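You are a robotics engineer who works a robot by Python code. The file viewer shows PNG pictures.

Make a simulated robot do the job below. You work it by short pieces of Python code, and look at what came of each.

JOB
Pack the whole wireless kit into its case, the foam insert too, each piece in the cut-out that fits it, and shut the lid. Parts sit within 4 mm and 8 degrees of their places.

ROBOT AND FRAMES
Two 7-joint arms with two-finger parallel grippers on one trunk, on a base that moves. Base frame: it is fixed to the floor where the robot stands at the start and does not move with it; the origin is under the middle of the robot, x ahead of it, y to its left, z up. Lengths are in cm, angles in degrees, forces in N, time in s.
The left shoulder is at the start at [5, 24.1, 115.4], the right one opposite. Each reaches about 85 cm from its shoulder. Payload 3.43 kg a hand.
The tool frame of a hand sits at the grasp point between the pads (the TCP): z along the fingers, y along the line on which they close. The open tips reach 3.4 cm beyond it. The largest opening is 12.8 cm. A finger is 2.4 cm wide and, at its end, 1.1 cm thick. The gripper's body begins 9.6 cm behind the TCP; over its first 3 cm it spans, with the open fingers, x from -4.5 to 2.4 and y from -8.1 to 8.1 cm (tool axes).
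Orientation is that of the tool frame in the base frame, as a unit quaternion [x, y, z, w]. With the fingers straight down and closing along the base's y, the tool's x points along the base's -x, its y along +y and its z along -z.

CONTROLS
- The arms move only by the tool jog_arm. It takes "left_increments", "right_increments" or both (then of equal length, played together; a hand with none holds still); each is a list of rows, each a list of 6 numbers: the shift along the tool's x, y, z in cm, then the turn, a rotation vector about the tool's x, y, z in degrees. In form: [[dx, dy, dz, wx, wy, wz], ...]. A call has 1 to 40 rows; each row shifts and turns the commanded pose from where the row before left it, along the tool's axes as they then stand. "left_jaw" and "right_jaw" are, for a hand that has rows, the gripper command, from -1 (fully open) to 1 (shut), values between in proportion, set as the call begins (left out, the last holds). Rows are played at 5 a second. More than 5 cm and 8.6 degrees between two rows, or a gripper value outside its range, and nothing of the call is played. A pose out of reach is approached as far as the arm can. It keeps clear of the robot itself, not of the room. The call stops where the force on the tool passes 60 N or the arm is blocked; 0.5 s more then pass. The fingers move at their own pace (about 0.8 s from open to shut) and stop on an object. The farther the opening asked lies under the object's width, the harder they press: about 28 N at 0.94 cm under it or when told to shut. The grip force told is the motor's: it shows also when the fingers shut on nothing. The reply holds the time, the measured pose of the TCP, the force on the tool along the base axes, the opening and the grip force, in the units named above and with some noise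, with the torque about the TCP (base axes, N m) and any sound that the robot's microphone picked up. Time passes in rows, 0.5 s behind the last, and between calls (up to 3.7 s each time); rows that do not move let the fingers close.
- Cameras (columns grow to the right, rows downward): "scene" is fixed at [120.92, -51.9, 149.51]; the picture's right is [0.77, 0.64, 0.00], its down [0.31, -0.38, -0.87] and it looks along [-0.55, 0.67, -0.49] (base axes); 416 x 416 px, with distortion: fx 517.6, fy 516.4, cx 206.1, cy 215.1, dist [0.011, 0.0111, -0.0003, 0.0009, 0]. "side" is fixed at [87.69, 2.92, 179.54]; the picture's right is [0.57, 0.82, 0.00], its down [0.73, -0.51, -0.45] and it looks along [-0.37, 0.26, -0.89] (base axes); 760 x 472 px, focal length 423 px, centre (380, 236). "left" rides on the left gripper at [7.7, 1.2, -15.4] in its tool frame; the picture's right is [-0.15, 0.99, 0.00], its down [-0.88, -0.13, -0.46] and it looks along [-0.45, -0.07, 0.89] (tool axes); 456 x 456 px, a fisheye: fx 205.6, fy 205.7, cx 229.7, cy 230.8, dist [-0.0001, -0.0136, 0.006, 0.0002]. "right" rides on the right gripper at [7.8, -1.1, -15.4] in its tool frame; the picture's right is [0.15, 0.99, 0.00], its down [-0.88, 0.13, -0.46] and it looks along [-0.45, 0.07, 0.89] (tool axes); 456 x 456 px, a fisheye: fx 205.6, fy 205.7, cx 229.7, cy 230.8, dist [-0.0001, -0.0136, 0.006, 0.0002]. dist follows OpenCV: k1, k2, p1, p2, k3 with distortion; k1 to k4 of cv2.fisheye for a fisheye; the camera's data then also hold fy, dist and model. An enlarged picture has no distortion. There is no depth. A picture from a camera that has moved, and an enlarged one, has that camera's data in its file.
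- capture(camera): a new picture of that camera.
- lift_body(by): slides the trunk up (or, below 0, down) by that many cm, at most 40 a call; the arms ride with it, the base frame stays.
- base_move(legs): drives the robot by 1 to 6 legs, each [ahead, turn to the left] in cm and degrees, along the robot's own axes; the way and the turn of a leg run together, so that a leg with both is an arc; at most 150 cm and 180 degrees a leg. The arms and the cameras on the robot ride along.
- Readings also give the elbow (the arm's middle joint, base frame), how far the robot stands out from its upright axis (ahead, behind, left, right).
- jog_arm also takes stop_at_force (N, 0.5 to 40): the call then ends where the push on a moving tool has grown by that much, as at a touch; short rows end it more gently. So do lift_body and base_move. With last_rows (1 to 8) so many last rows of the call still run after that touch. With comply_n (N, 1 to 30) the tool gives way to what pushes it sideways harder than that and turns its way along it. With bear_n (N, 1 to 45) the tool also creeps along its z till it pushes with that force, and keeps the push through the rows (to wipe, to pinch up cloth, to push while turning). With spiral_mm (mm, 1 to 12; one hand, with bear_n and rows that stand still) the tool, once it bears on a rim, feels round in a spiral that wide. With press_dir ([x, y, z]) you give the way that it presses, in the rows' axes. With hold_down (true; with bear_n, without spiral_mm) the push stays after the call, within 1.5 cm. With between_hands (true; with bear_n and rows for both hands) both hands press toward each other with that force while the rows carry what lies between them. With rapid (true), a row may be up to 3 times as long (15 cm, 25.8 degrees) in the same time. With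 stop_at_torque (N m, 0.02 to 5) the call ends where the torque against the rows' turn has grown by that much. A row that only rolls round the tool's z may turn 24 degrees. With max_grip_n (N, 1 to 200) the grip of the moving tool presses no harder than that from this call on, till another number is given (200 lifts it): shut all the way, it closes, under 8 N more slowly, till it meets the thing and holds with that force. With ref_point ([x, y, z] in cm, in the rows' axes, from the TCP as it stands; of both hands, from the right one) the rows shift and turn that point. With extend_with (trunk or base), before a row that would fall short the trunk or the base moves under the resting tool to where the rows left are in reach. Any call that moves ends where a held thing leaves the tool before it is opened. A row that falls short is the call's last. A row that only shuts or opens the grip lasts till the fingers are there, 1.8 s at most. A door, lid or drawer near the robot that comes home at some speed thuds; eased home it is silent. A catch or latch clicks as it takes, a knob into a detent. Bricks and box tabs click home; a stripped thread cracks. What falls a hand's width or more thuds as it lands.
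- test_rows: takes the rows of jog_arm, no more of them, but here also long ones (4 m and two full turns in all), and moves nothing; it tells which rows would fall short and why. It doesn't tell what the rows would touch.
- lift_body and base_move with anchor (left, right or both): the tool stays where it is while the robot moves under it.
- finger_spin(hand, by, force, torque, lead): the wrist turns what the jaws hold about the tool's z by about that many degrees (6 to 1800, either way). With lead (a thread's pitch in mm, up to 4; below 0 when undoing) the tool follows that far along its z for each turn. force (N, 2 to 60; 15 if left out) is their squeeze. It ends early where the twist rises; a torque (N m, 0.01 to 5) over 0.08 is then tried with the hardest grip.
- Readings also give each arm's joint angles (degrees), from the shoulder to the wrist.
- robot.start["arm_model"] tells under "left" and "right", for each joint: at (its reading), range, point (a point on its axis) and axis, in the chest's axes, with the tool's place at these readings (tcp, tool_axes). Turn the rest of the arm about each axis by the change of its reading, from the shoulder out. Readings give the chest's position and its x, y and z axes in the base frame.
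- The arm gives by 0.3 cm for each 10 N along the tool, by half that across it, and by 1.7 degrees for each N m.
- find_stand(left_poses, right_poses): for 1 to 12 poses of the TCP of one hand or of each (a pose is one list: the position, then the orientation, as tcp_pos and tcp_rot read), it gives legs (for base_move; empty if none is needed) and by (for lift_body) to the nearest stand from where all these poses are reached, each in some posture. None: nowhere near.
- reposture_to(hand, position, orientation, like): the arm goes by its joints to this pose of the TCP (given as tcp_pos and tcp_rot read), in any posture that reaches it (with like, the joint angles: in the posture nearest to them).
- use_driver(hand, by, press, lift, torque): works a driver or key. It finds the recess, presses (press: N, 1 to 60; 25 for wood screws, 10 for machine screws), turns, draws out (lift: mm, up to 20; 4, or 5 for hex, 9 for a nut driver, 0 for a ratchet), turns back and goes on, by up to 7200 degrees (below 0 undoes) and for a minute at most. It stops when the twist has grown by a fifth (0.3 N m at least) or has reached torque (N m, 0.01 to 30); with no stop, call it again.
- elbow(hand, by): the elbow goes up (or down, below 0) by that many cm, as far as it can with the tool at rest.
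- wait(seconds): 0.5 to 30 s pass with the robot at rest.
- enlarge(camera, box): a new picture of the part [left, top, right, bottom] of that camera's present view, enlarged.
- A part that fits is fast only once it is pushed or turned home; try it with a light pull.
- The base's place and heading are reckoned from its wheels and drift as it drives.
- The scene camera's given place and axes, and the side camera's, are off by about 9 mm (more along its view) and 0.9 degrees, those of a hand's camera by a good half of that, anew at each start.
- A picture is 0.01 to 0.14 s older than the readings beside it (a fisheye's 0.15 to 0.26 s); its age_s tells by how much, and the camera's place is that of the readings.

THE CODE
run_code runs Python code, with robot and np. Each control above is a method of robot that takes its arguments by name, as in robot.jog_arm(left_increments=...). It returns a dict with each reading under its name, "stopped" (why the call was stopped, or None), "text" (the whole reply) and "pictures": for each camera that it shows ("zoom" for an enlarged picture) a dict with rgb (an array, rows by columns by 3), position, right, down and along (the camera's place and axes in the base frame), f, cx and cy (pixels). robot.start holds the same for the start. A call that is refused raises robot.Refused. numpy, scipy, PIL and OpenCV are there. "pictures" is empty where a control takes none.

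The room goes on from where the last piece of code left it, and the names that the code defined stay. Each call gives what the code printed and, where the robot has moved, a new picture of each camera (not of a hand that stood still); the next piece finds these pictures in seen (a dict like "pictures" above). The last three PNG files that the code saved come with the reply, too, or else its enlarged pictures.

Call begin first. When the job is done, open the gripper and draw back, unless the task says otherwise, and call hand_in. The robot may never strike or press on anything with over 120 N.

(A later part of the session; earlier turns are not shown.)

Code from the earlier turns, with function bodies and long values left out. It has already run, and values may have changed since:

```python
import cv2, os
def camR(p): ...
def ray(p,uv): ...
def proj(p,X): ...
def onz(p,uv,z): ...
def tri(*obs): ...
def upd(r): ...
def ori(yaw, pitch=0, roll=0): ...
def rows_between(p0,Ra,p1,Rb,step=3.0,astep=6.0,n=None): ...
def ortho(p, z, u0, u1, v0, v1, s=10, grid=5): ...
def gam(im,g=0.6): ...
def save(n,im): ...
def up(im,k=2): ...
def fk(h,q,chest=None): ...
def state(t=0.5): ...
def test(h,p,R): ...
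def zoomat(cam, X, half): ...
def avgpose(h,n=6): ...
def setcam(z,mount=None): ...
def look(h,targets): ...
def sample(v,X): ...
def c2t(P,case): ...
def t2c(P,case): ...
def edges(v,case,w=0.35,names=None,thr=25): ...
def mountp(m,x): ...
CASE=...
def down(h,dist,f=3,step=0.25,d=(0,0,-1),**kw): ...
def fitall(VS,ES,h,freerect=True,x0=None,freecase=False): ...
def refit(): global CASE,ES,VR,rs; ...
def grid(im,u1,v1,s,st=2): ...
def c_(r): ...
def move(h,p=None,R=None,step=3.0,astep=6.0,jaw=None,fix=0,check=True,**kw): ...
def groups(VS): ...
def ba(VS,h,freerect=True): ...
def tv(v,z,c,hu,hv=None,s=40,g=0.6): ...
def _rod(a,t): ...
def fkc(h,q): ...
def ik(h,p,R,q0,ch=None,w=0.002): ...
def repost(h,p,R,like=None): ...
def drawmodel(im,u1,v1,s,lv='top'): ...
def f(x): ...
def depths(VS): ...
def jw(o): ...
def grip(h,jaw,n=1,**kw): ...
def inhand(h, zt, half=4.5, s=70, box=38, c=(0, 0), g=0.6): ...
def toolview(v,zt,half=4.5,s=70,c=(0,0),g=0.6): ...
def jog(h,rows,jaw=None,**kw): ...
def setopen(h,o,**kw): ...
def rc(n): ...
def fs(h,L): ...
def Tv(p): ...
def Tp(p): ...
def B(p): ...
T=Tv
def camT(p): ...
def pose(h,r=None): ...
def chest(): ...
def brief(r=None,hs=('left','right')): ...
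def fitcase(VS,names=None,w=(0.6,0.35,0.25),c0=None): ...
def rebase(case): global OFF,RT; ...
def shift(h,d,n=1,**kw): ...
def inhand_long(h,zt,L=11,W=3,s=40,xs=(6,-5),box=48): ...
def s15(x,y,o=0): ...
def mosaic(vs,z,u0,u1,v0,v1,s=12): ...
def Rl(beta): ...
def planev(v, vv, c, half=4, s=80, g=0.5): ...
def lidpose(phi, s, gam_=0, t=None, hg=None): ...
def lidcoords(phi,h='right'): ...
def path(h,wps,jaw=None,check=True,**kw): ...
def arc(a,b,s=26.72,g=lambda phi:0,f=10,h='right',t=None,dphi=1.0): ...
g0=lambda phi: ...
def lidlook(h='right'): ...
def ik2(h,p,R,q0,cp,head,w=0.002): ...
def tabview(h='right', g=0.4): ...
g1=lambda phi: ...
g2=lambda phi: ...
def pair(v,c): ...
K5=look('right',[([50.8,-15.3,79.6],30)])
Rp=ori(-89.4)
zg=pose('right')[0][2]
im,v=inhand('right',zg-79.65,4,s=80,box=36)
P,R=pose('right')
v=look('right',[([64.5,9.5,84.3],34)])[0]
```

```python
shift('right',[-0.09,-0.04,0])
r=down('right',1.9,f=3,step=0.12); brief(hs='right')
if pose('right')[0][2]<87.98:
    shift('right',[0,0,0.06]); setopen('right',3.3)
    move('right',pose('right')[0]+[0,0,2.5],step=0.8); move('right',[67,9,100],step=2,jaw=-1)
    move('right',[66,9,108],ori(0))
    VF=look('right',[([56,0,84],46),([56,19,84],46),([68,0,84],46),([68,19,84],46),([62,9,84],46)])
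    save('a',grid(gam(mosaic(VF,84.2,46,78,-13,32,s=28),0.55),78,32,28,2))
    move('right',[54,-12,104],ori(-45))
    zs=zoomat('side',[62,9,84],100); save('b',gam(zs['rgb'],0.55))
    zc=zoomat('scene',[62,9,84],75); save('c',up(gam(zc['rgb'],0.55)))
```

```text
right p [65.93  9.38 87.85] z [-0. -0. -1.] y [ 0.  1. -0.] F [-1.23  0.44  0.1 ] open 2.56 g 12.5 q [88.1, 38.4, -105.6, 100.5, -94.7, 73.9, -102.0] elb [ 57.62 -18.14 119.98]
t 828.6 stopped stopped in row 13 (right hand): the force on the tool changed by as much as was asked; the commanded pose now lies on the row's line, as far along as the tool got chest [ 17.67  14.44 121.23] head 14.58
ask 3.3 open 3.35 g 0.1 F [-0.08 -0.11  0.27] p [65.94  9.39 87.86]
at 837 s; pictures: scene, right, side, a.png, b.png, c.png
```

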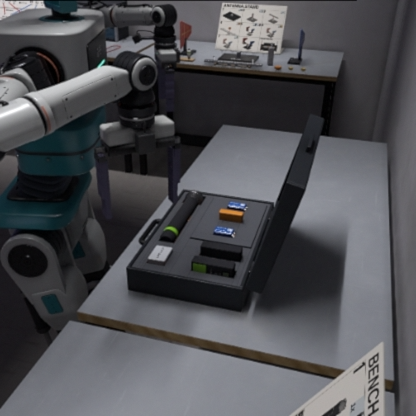

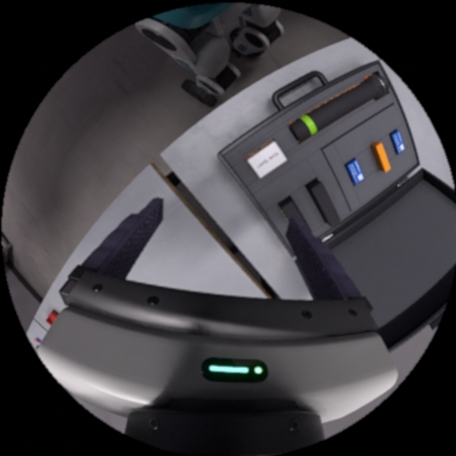

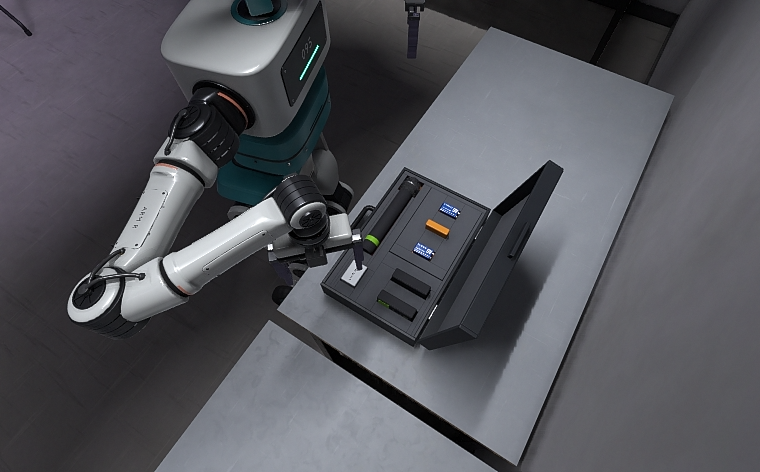

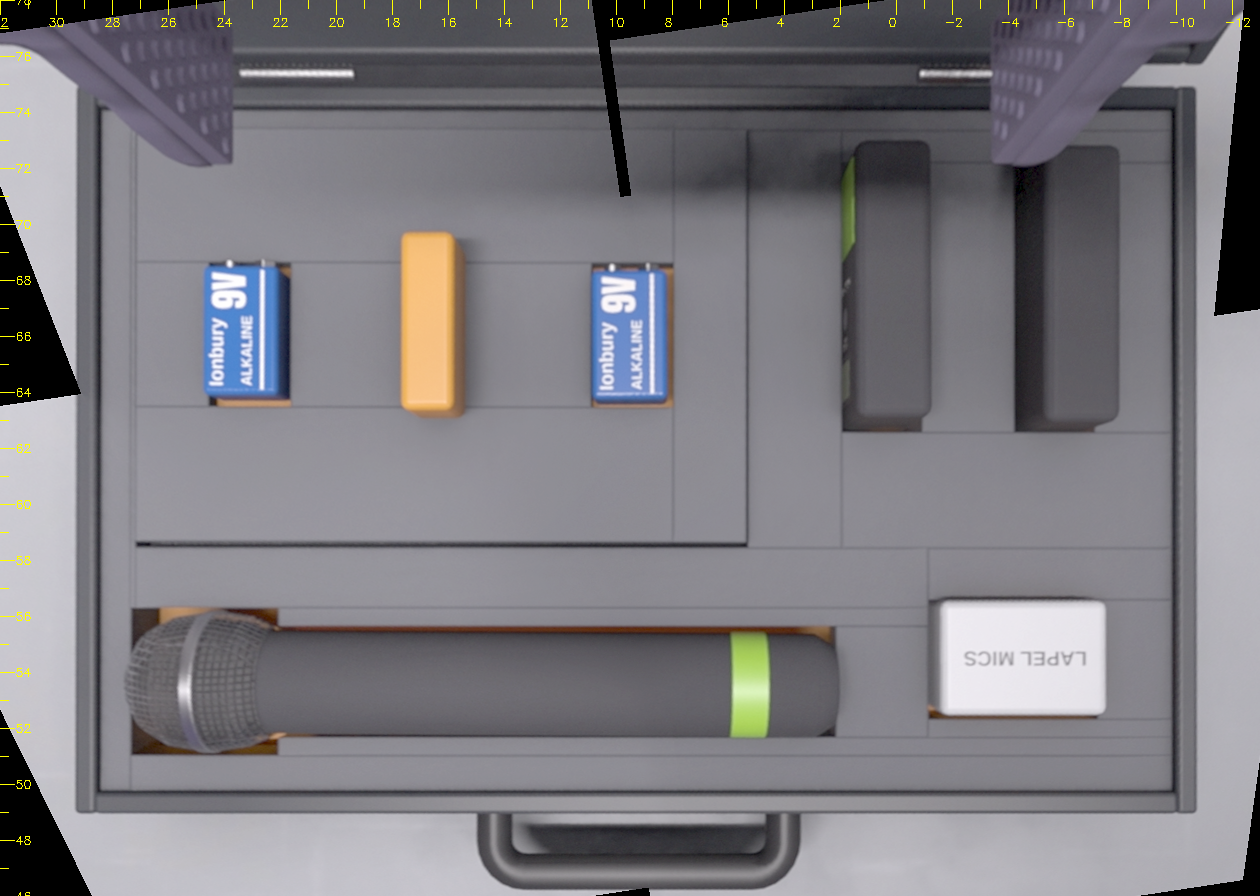

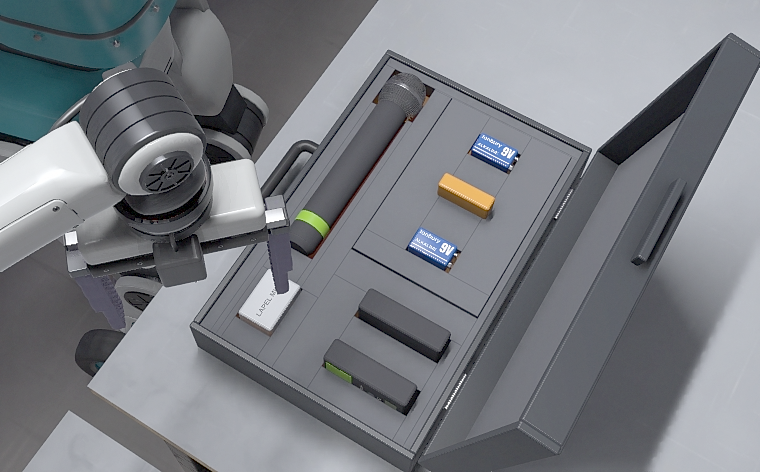

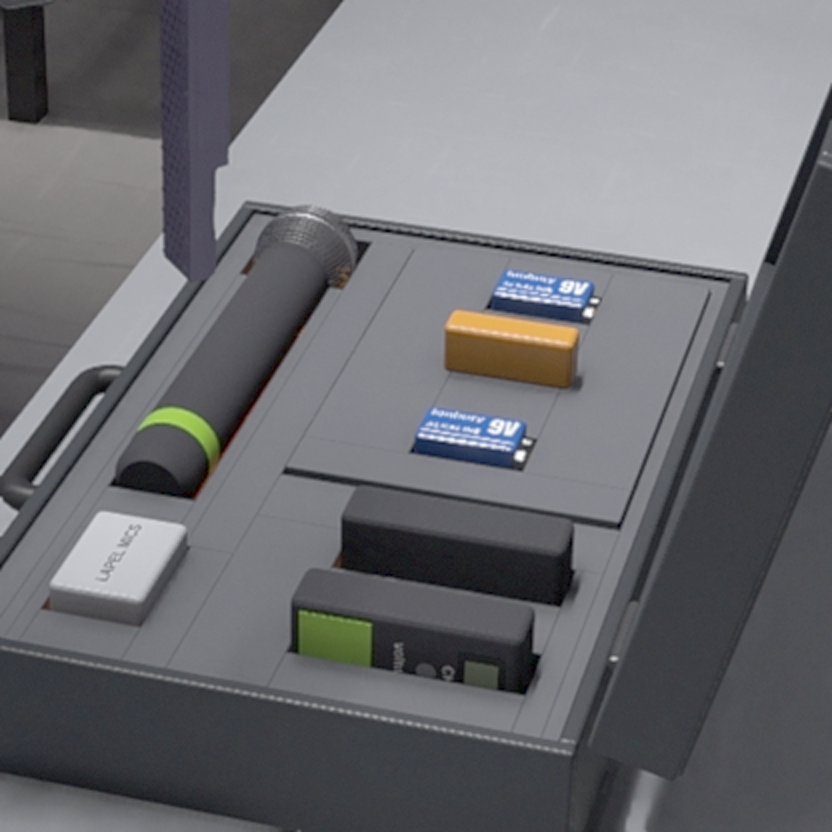

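```python
def height(va,vb,c,hu,hv,z0,z1):
    best=[]
    for z in np.arange(z0,z1,0.05):
        A,Bm=[cv2.GaussianBlur(ortho(v,z,c[0]-hu,c[0]+hu,c[1]-hv,c[1]+hv,30).astype(np.float32).mean(2),(0,0),1.5) for v in (va,vb)]
        best.append((np.corrcoef(A.ravel(),Bm.ravel())[0,1],z))
    return np.round(max(best),2)
move('right',[64,-4,100],ori(20)); VA=look('right',[([66,9.5,85],22),([66,23,85],22),([54.5,-4.3,85],28)])
move('right',[62,24,100],ori(-70)); VB=look('right',[([66,9.5,85],22),([66,23,85],24),([54.5,-4.3,85],24)])
print(height(VA[0],VB[0],(65.8,9.45),1.8,1.0,84.5,86.3),height(VA[1],VB[1],(65.9,23.05),1.8,1.0,84.5,86.3),height(VA[2],VB[2],(54.5,-4.3),1.0,2.2,84.3,86.3))
move('right',[62,-4,104],ori(-90))
r=upd(robot.base_move(legs=[[0,15]])); 
move('right',[68,6,116],Rl(10),jaw=jw(4)); move('right',[84,9.3,116.8],Rl(0)); brief(hs='right')
H5=look('right',[([83.7,11,110],36)])
save('a',tv(H5[0],110.6,(83.7,11),4,s=80,g=0.45))
```

```text
[-0.3  84.85] [ 0.32 84.9 ] [ 0.11 85.  ]
right p [ 83.79   9.3  116.65] z [-0.01 -0.   -1.  ] y [ 1.    0.   -0.01] F [-0.29 -0.42  0.1 ] open 4.02 g 0.1 q [115.3, 42.4, -98.8, 58.5, -78.3, 107.3, -44.1] elb [ 62.48 -10.19 131.26]
t 850.9 stopped None chest [ 17.57  14.48 121.24] head 29.58
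at 851 s; pictures: scene, right, left, side, a.png
```

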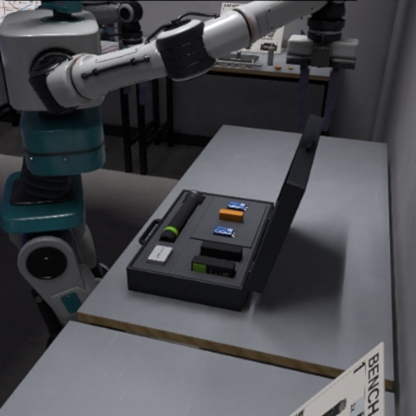

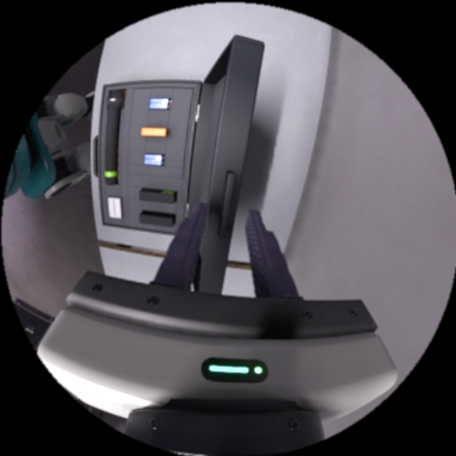

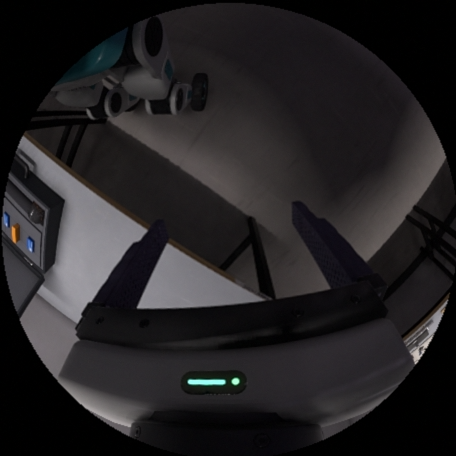

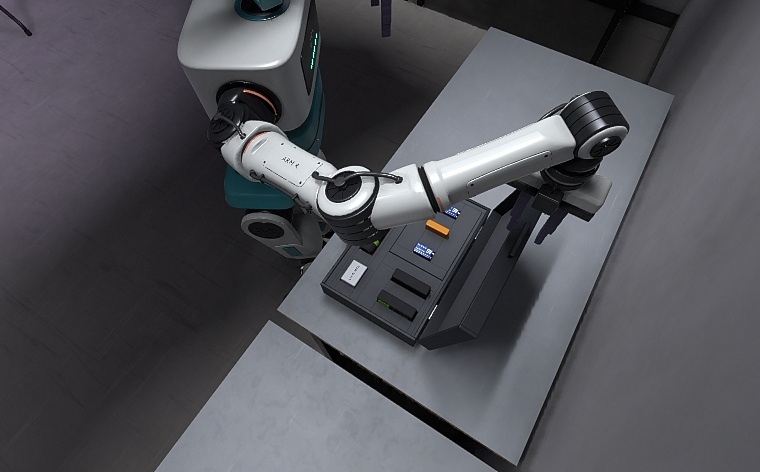

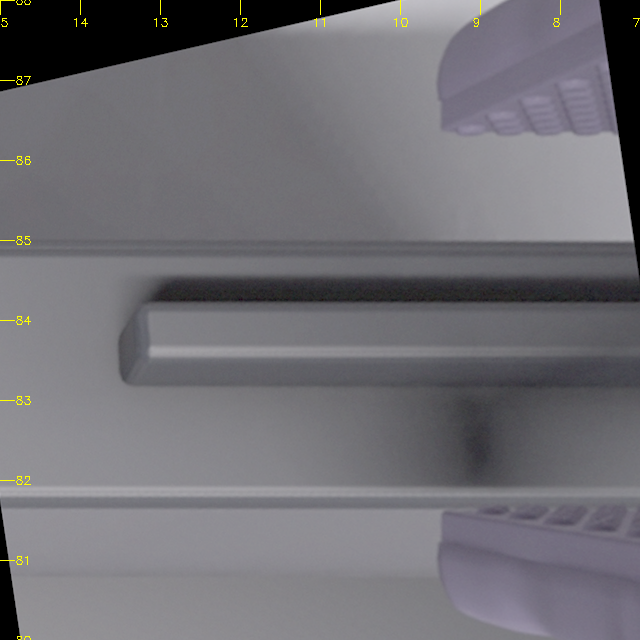

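```python
save('b',np.vstack([np.hstack([tv(v,85.25,c,3.5,s=60,g=0.6) for v,c in zip(V,[(66,9.5),(66,23),(54.5,-4.3)])]) for V in (VA,VB)]))
rebase(CASE+np.array([-0.07,0.05,0]))
p,R=lidpose(103.8,28.4,-6.8); move('right',p,R,jaw=jw(2.2),step=1,astep=3,fix=1)
r=down('right',2.3,f=3,step=0.12,d=(-0.2385,0,-0.971)); print(r['stopped'],np.array(lidcoords(103.8)),T(r['right_wrist_force']))
shift('right',[0.2385*0.15,0,0.971*0.15]); print(np.array(lidcoords(103.8)))
setopen('right',1.5); lidlook()
```

```text
stopped in row 19 (right hand): the force on the tool changed by as much as was asked; the commanded pose now lies on the row's line, as far along as the tool got [26.67  2.11] [1.42 0.24 0.6 ]
[26.76  2.05]
ask 1.5 open 1.5 g 0.2 F [ 0.09 -0.25  0.25] p [ 84.27   9.35 113.16]
at 859 s; pictures: scene, right, side, b.png, a.png
```

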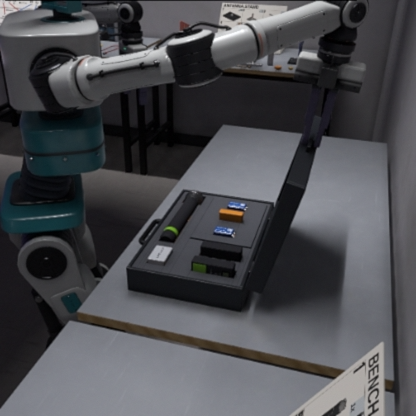

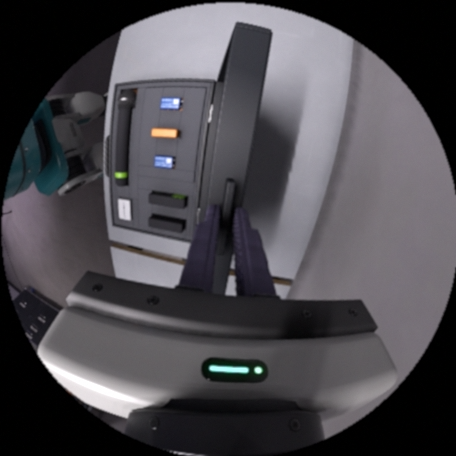

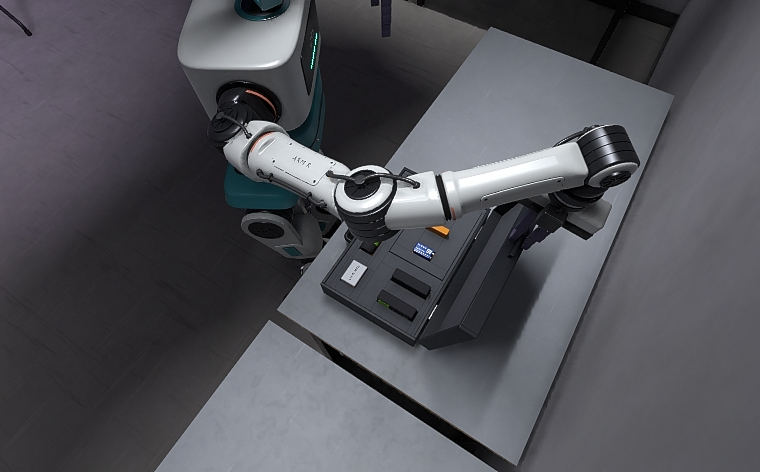

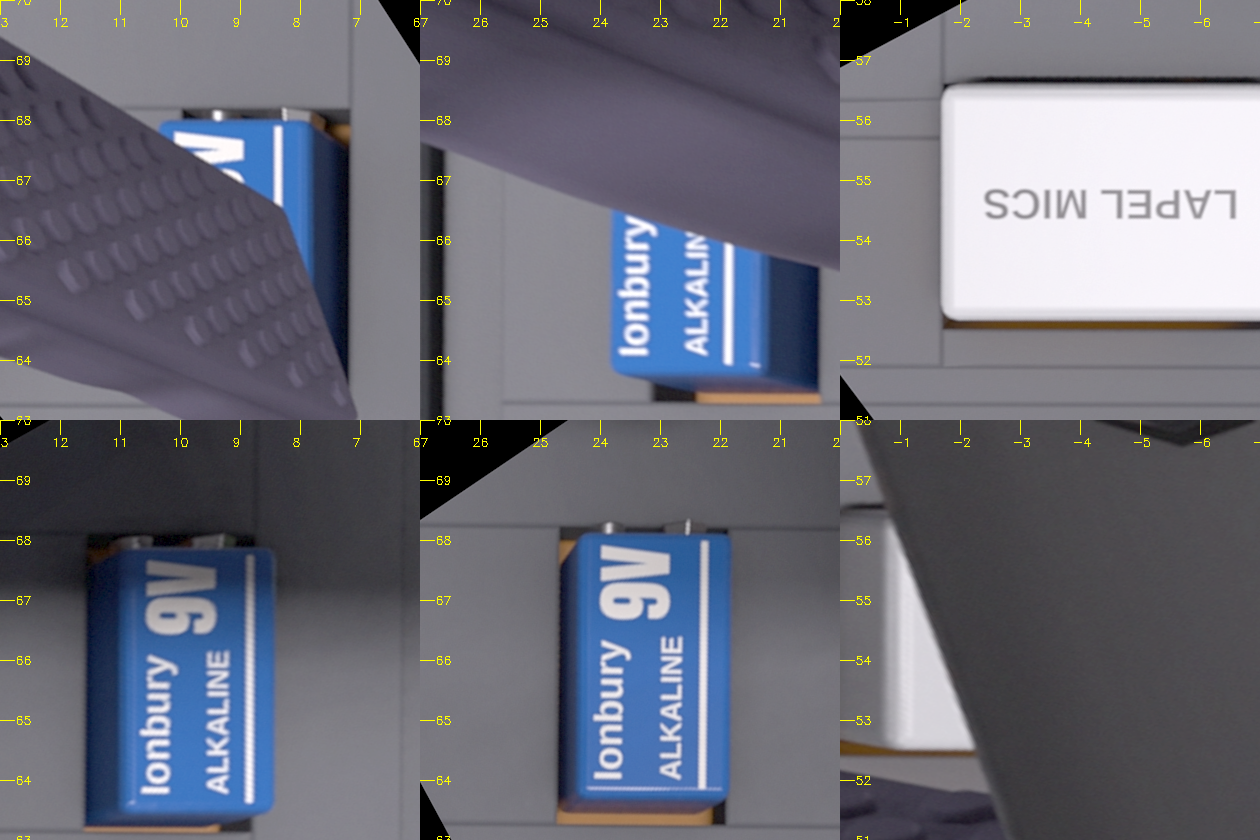

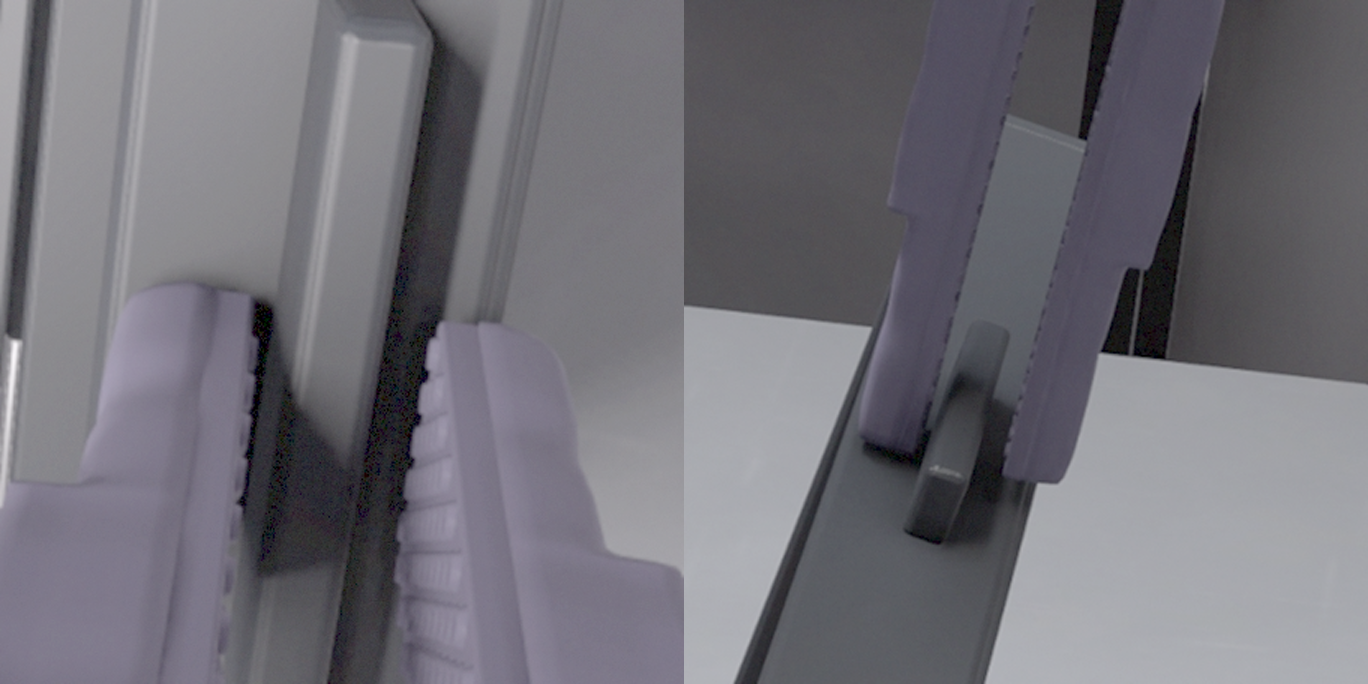

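```python
setopen('right',1.1); ims=[]
def go(a,b,**kw):
    r=arc(a,b,**kw)
    if r['stopped']: raise Exception(r['stopped'])
go(103.8,90,g=g0,f=7); go(90,76,f=7,s=26.76); go(76,65.5,f=7,s=26.8); ims.append(tabview())
for d in (-7,-8,-8):
    r=upd(robot.base_move(legs=[[d,0]],anchor='right')); print(r['stopped'],np.array(lidcoords(65.5)),T(r['right_wrist_force']))
ims.append(tabview())
go(65.5,55,s=26.82,f=7)
r=upd(robot.base_move(legs=[[-9,0]],anchor='right')); print(r['stopped'],np.array(lidcoords(55)),T(r['right_wrist_force']))
go(55,45,s=26.8,f=7); ims.append(tabview())
save('b',np.hstack(ims)); lidlook(); brief(hs='right')
```

```text
ask 1.1 open 1.11 g 0.8 F [-0.84 -0.02  0.02] p [ 84.23   9.34 113.17]
phi 90 s,t [26.78  2.03] F rad,tan,v [-0.17  0.81 -0.66] None [115.1, 52.6, -96.3, 82.8, -76.4, 105.1, -29.1]
phi 76 s,t [26.74  1.9 ] F rad,tan,v [0.08 0.25 0.18] None [119.0, 61.2, -94.1, 113.9, -82.3, 101.8, -8.7]
phi 65.5 s,t [26.97  1.85] F rad,tan,v [ 0.27 -0.59  0.07] None [122.9, 62.1, -95.5, 133.4, -87.2, 100.9, 7.8]
None [26.81  2.17] [-1.6  -0.16 -1.3 ]
None [26.83  2.17] [-0.38  0.39 -1.4 ]
None [26.81  1.8 ] [-0.37  0.16 -0.5 ]
phi 55 s,t [26.78  1.88] F rad,tan,v [ 0.16 -0.94  0.14] None [109.8, 43.0, -100.0, 103.3, -110.1, 89.3, -1.0]
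None [26.72  2.09] [-1.76 -0.75  0.5 ]
phi 45 s,t [26.79  1.77] F rad,tan,v [ 0.65 -1.48  0.43] None [104.2, 34.2, -104.2, 96.9, -124.1, 85.2, 5.3]
right p [ 55.4    9.26 106.94] z [ 0.71 -0.   -0.71] y [0.71 0.   0.71] F [-0.46 -0.78 -1.2 ] open 1.14 g 1.3 q [104.2, 34.2, -104.2, 96.9, -124.1, 85.2, 5.3] elb [ 37.13 -20.33 127.31]
t 887.5 stopped None chest [ -9.72  -1.37 121.05] head 29.88
at 887 s; pictures: scene, right, left, side, b.png, a.png
```

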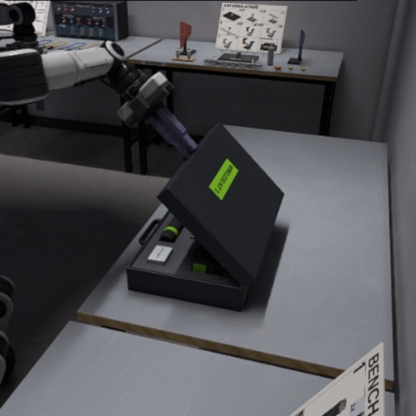

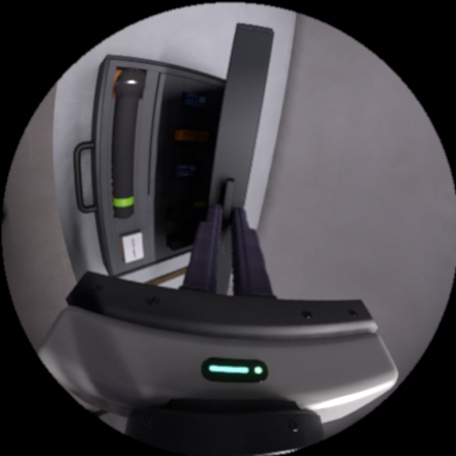

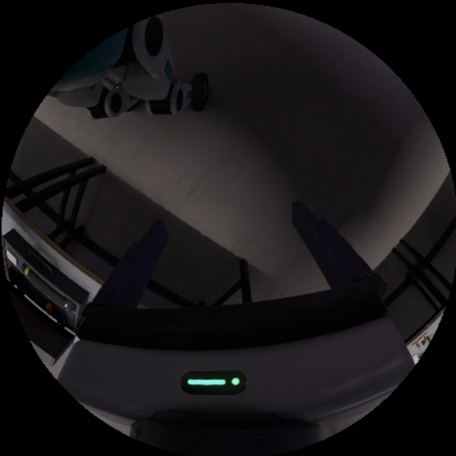

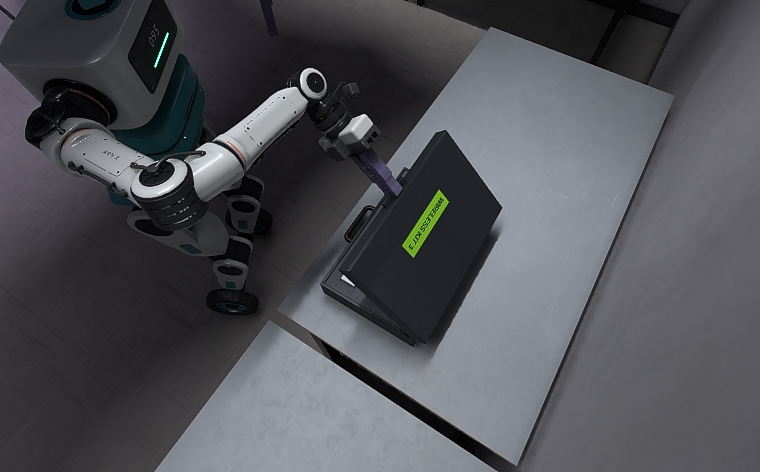

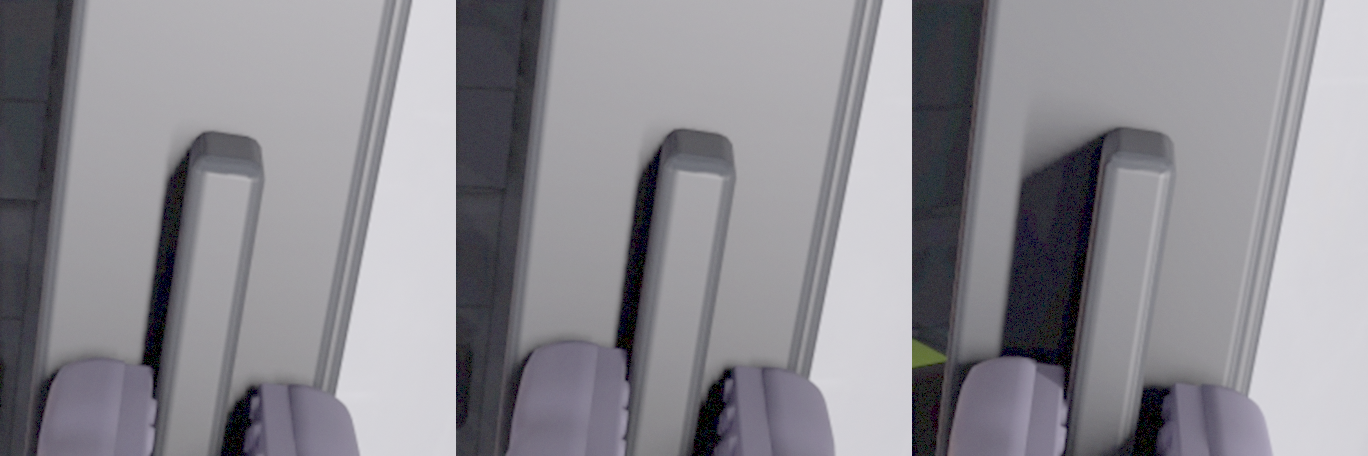

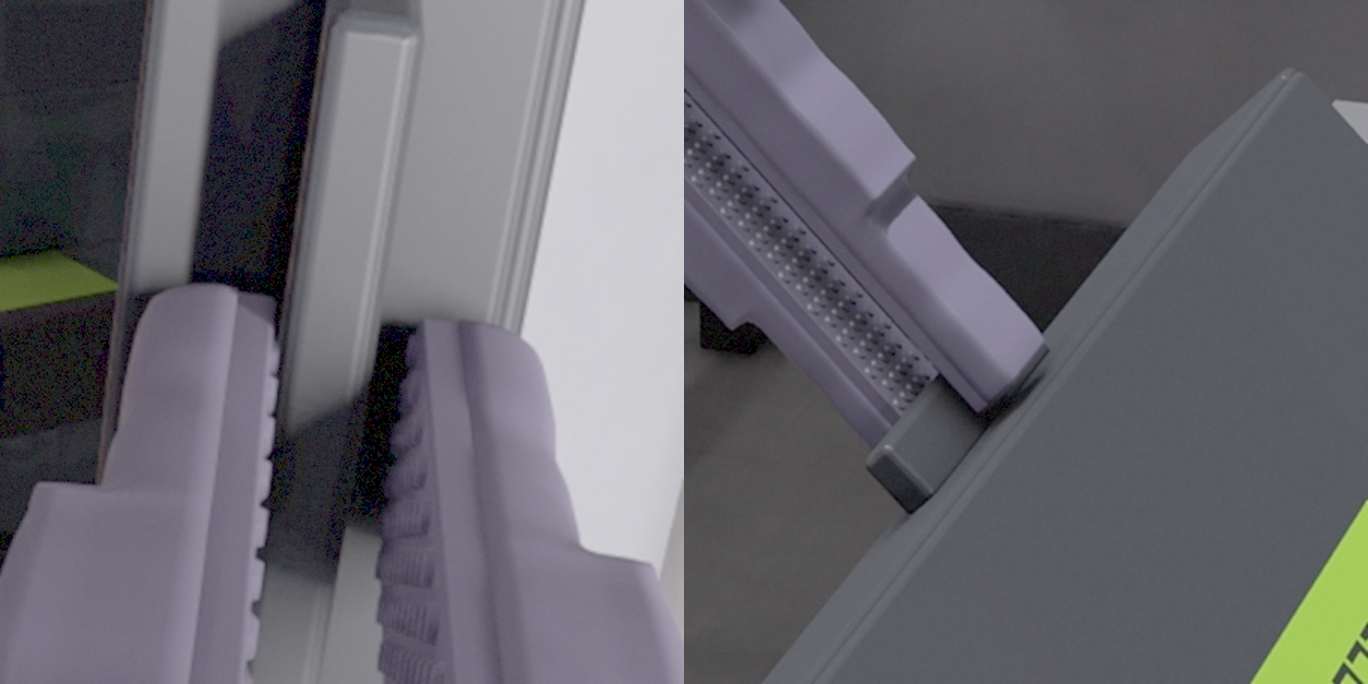

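```python
import inspect
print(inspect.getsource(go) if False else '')
print(pose('right'))
for a,b in [(45,30),(30,15)]: go(a,b,s=26.8,f=6)
print(pose('right'))
```

```text
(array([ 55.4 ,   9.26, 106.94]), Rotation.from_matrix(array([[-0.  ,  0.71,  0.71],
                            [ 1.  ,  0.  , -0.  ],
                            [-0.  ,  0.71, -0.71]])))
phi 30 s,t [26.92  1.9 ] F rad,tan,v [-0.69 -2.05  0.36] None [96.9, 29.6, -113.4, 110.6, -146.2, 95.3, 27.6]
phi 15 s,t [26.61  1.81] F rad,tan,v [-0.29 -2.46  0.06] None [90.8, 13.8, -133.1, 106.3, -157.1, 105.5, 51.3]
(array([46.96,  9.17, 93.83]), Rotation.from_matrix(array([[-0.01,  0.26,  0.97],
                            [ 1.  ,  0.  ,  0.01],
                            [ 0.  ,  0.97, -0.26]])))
at 895 s; pictures: scene, right, side
```

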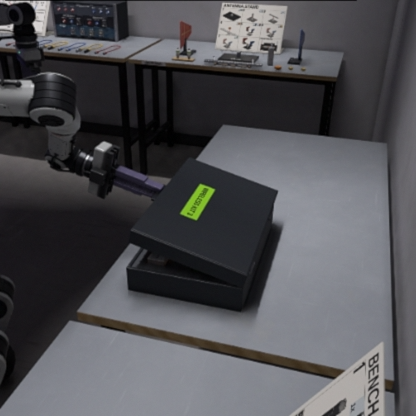

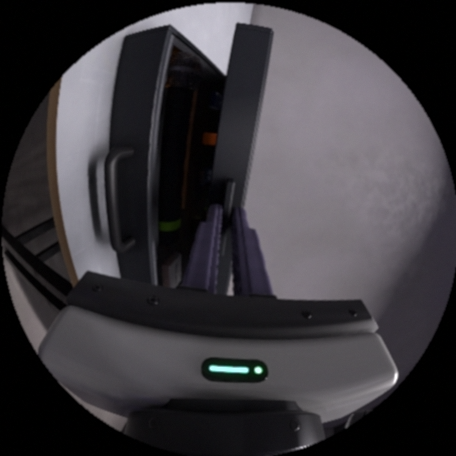

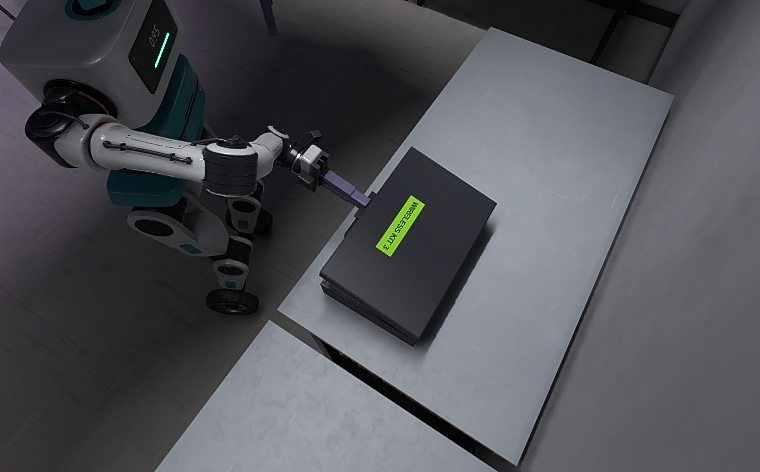

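```python
go(15,4,s=26.8,f=6)
g1=lambda phi:4-phi
for a,b in [(4,1.5),(1.5,0.6),(0.6,0.0)]:
    r=arc(a,b,s=26.85,g=g1,f=4,dphi=0.3)
print(r['text'])
```

```text
phi 4 s,t [26.85  1.87] F rad,tan,v [ 0.06 -1.95  0.25] None [79.7, 4.0, -141.8, 93.0, -162.0, 112.1, 59.9]
phi 1.5 s,t [26.98  1.93] F rad,tan,v [ 0.21 -2.46 -0.12] None [77.7, 3.3, -142.2, 90.5, -162.3, 112.1, 60.5]
phi 0.6 s,t [26.75  2.01] F rad,tan,v [ 0.22 -1.98 -0.28] None [77.3, 3.2, -142.6, 90.0, -162.7, 111.4, 60.6]
phi 0.0 s,t [26.86  1.9 ] F rad,tan,v [-0.12  0.02  0.15] None [76.7, 3.0, -142.8, 89.4, -162.9, 111.5, 60.8]
t: 903.6
left_tcp_pos: [-23.17, 39.12, 101.96]
left_tcp_rot: [-0.566, 0.824, -0.002, 0.001]
left_wrist_force: [-0.3, 1.5, -0.1]
left_mean force: [0.03, 0.0, -0.02]
left_moment: [0.0, -0.04, -0.01]
left_opening: 12.8
left_grasp_force: 0.0
left_joint angles: [91.8, 98.8, -80.4, 136.3, 98.3, -97.9, 53.2]
left_elbow: [-51.19, 29.17, 121.15]
right_tcp_pos: [37.77, 26.95, 86.46]
right_tcp_rot: [0.397, 0.613, 0.574, 0.37]
right_wrist_force: [0.7, -0.3, 0.4]
right_mean force: [0.05, 0.19, 0.02]
right_moment: [0.05, -0.02, -0.02]
right_opening: 1.09
right_grasp_force: 0.1
right_joint angles: [76.7, 3.0, -142.8, 89.4, -162.9, 111.5, 60.8]
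right_elbow: [32.39, 8.05, 112.12]
right joints allow a turn about the tool's z of: [110.0, -230.0]
trunk travel left (down, up): [-38.2, 1.9]
robot x, y, heading: [-7.65, -4.96, 53.8]
stands out: [56.6, 28.0, 61.3, 30.7]
chest position: [-8.25, -5.12, 120.89]
chest axes: [[0.5909, 0.8068, 0.0], [-0.8068, 0.5909, 0.0], [0.0, 0.0, 1.0]]
at 904 s; pictures: scene, right, side
```

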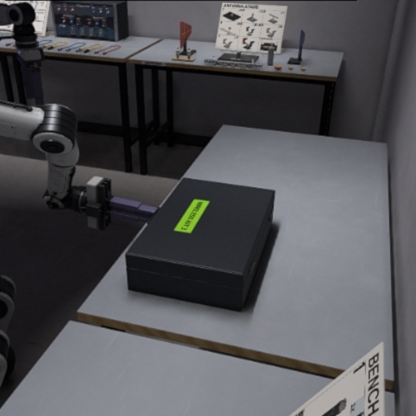

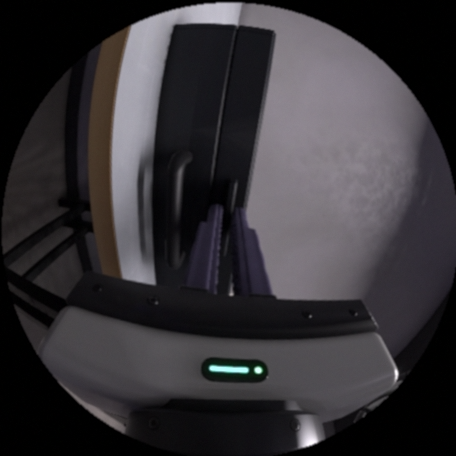

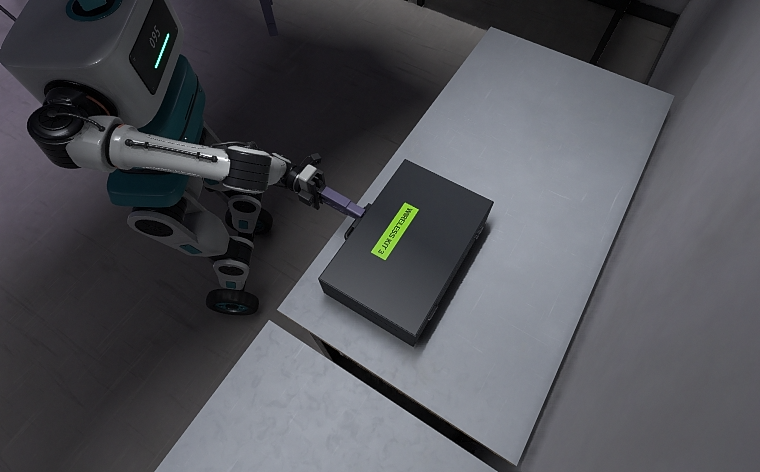

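```python
setopen('right',2.2); lidlook()
move('right',pose('right')[0]+[-1.5,0,0.1],step=0.7)
r=robot.base_move(legs=[[-3,0]]); upd(r)
print(r['stopped'], pose('right')[0], r['right_wrist_force'])
```

```text
ask 2.2 open 2.21 g 0.1 F [0.2  0.11 0.15] p [45.24  9.31 86.47]
None [41.1   7.78 86.63] [0.6, 0.3, 0.3]
at 908 s; pictures: scene, right, left, side, a.png
```

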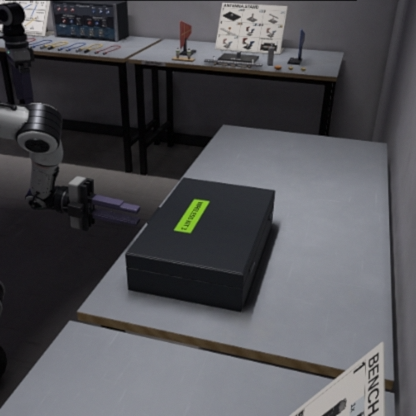

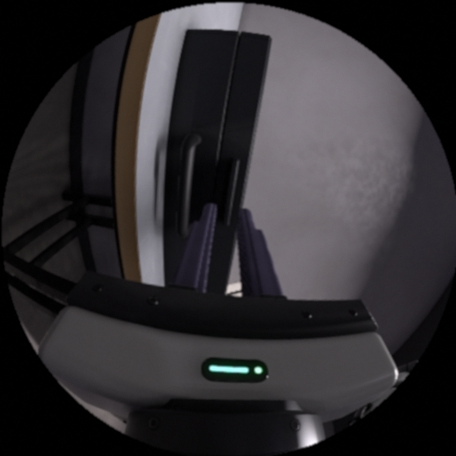

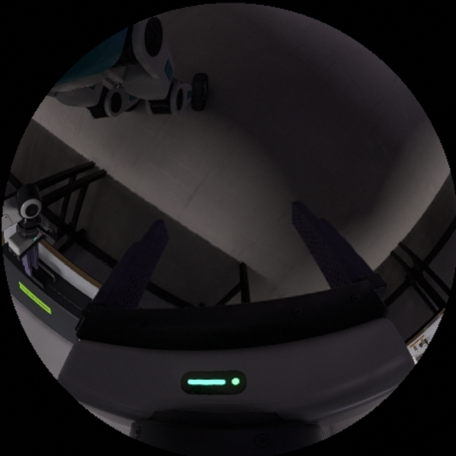

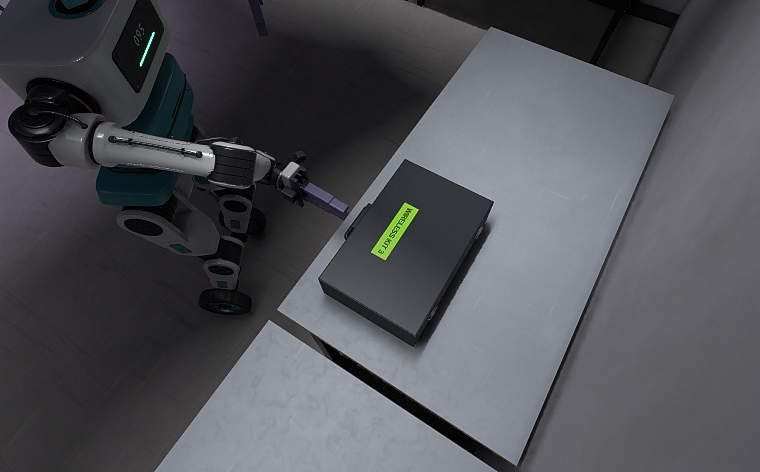

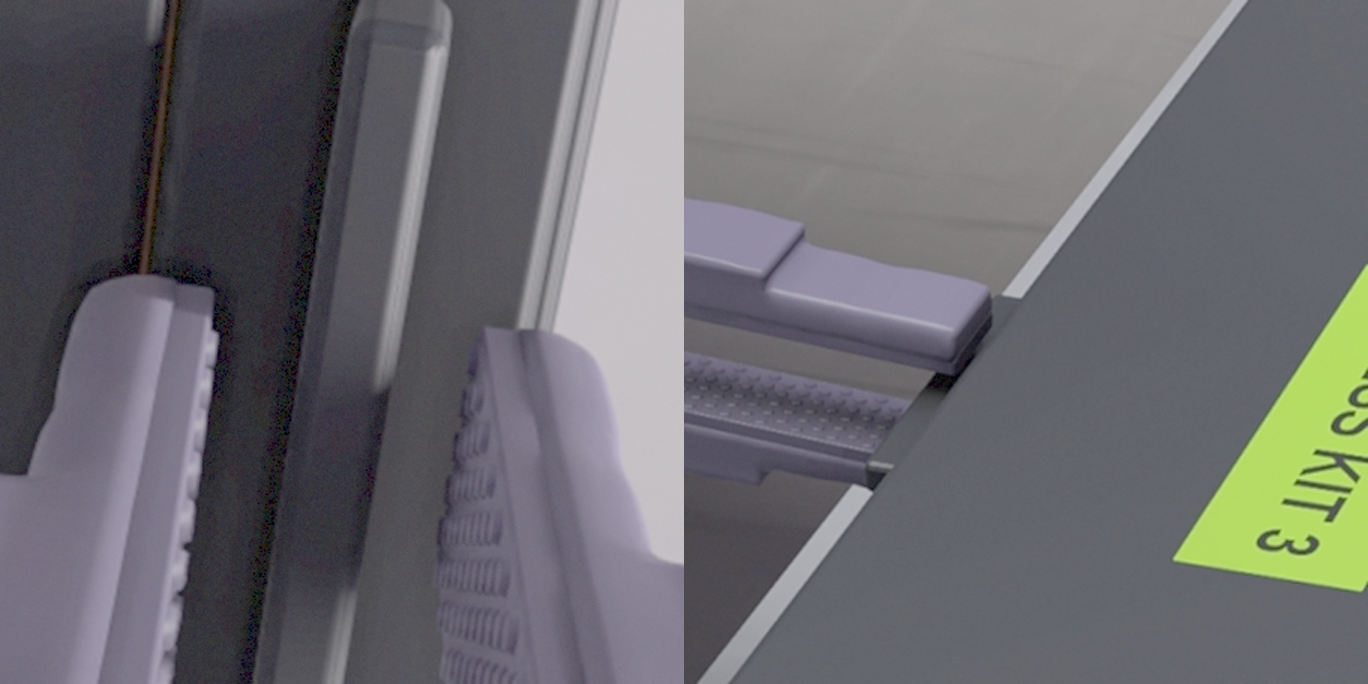

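```python
from PIL import Image
def G(a,g=0.5): return (255*(a/255.)**g).astype(np.uint8)
z1=robot.enlarge(camera='scene',box=[120,230,260,320])['pictures']['zoom']['rgb']
z2=robot.enlarge(camera='right',box=[170,20,290,140])['pictures']['zoom']['rgb']
z3=robot.enlarge(camera='scene',box=[120,245,170,295])['pictures']['zoom']['rgb']
z4=robot.enlarge(camera='scene',box=[210,262,260,312])['pictures']['zoom']['rgb']
Image.fromarray(G(z1)).resize((z1.shape[1]*2,z1.shape[0]*2)).save('s1.png')
Image.fromarray(G(z2)).resize((z2.shape[1]*2,z2.shape[0]*2)).save('s2.png')
Image.fromarray(np.hstack([G(z3),G(z4)])).resize((z3.shape[1]*3,int(z3.shape[0]*1.5))).save('s3.png')
```

```text
at 908 s; pictures: s1.png, s2.png, s3.png
```

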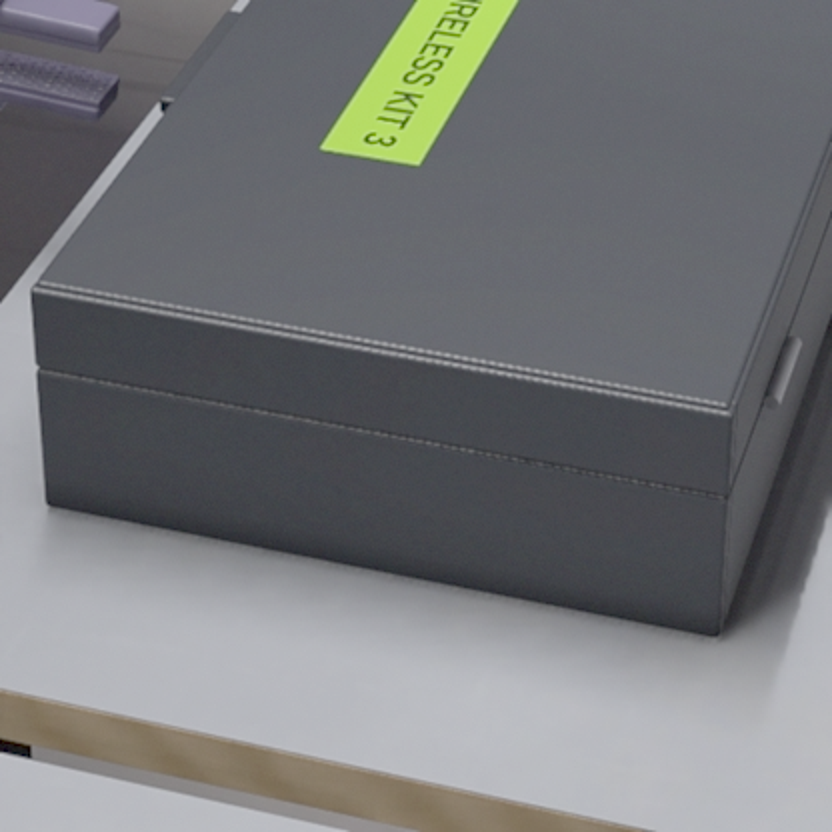

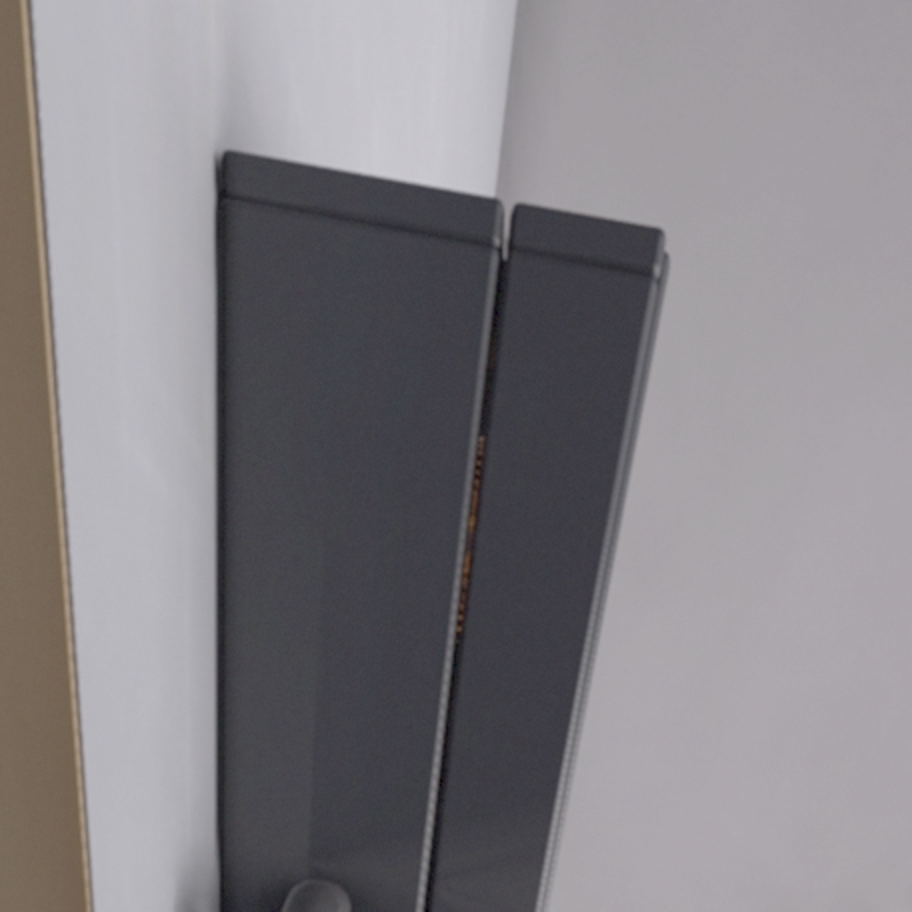

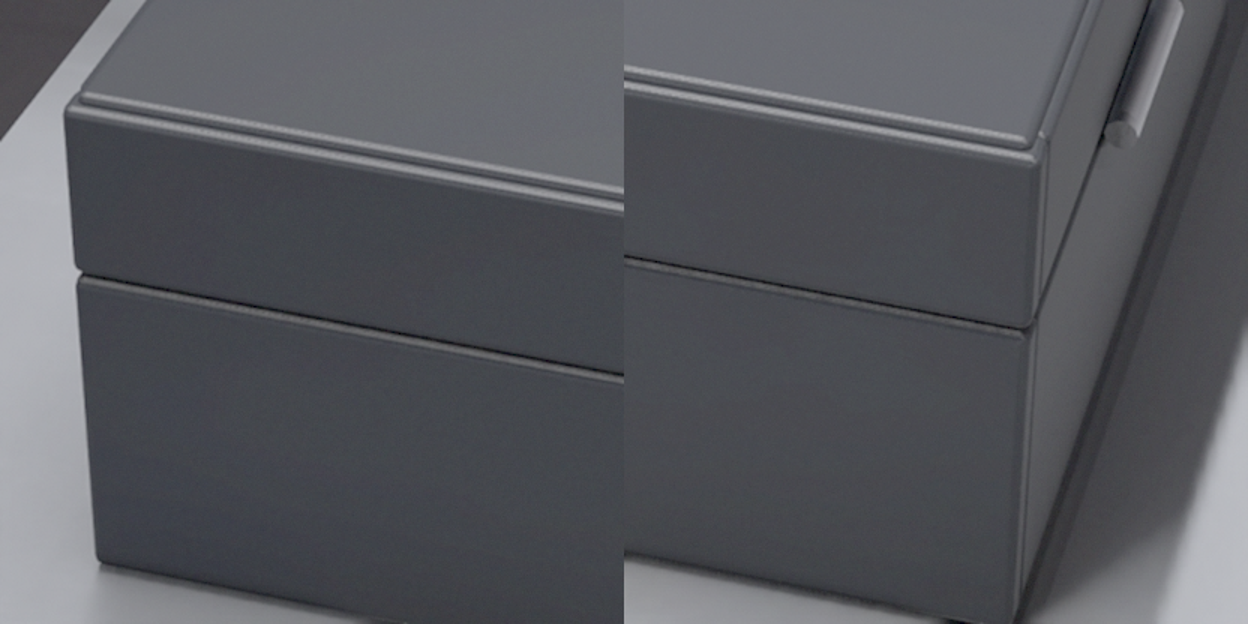

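```python
path('right',[([42,8,92],Rl(75)),([44,7,98],Rl(50)),([46,4,102],Rl(25)),([42,0,104],Rl(0))])
print(pose('right'))
```

```text
(array([ 41.95,   0.17, 103.96]), Rotation.from_matrix(array([[-0.01,  1.  ,  0.  ],
                            [ 1.  ,  0.01, -0.  ],
                            [-0.  ,  0.  , -1.  ]])))
at 912 s; pictures: scene, right, side
```

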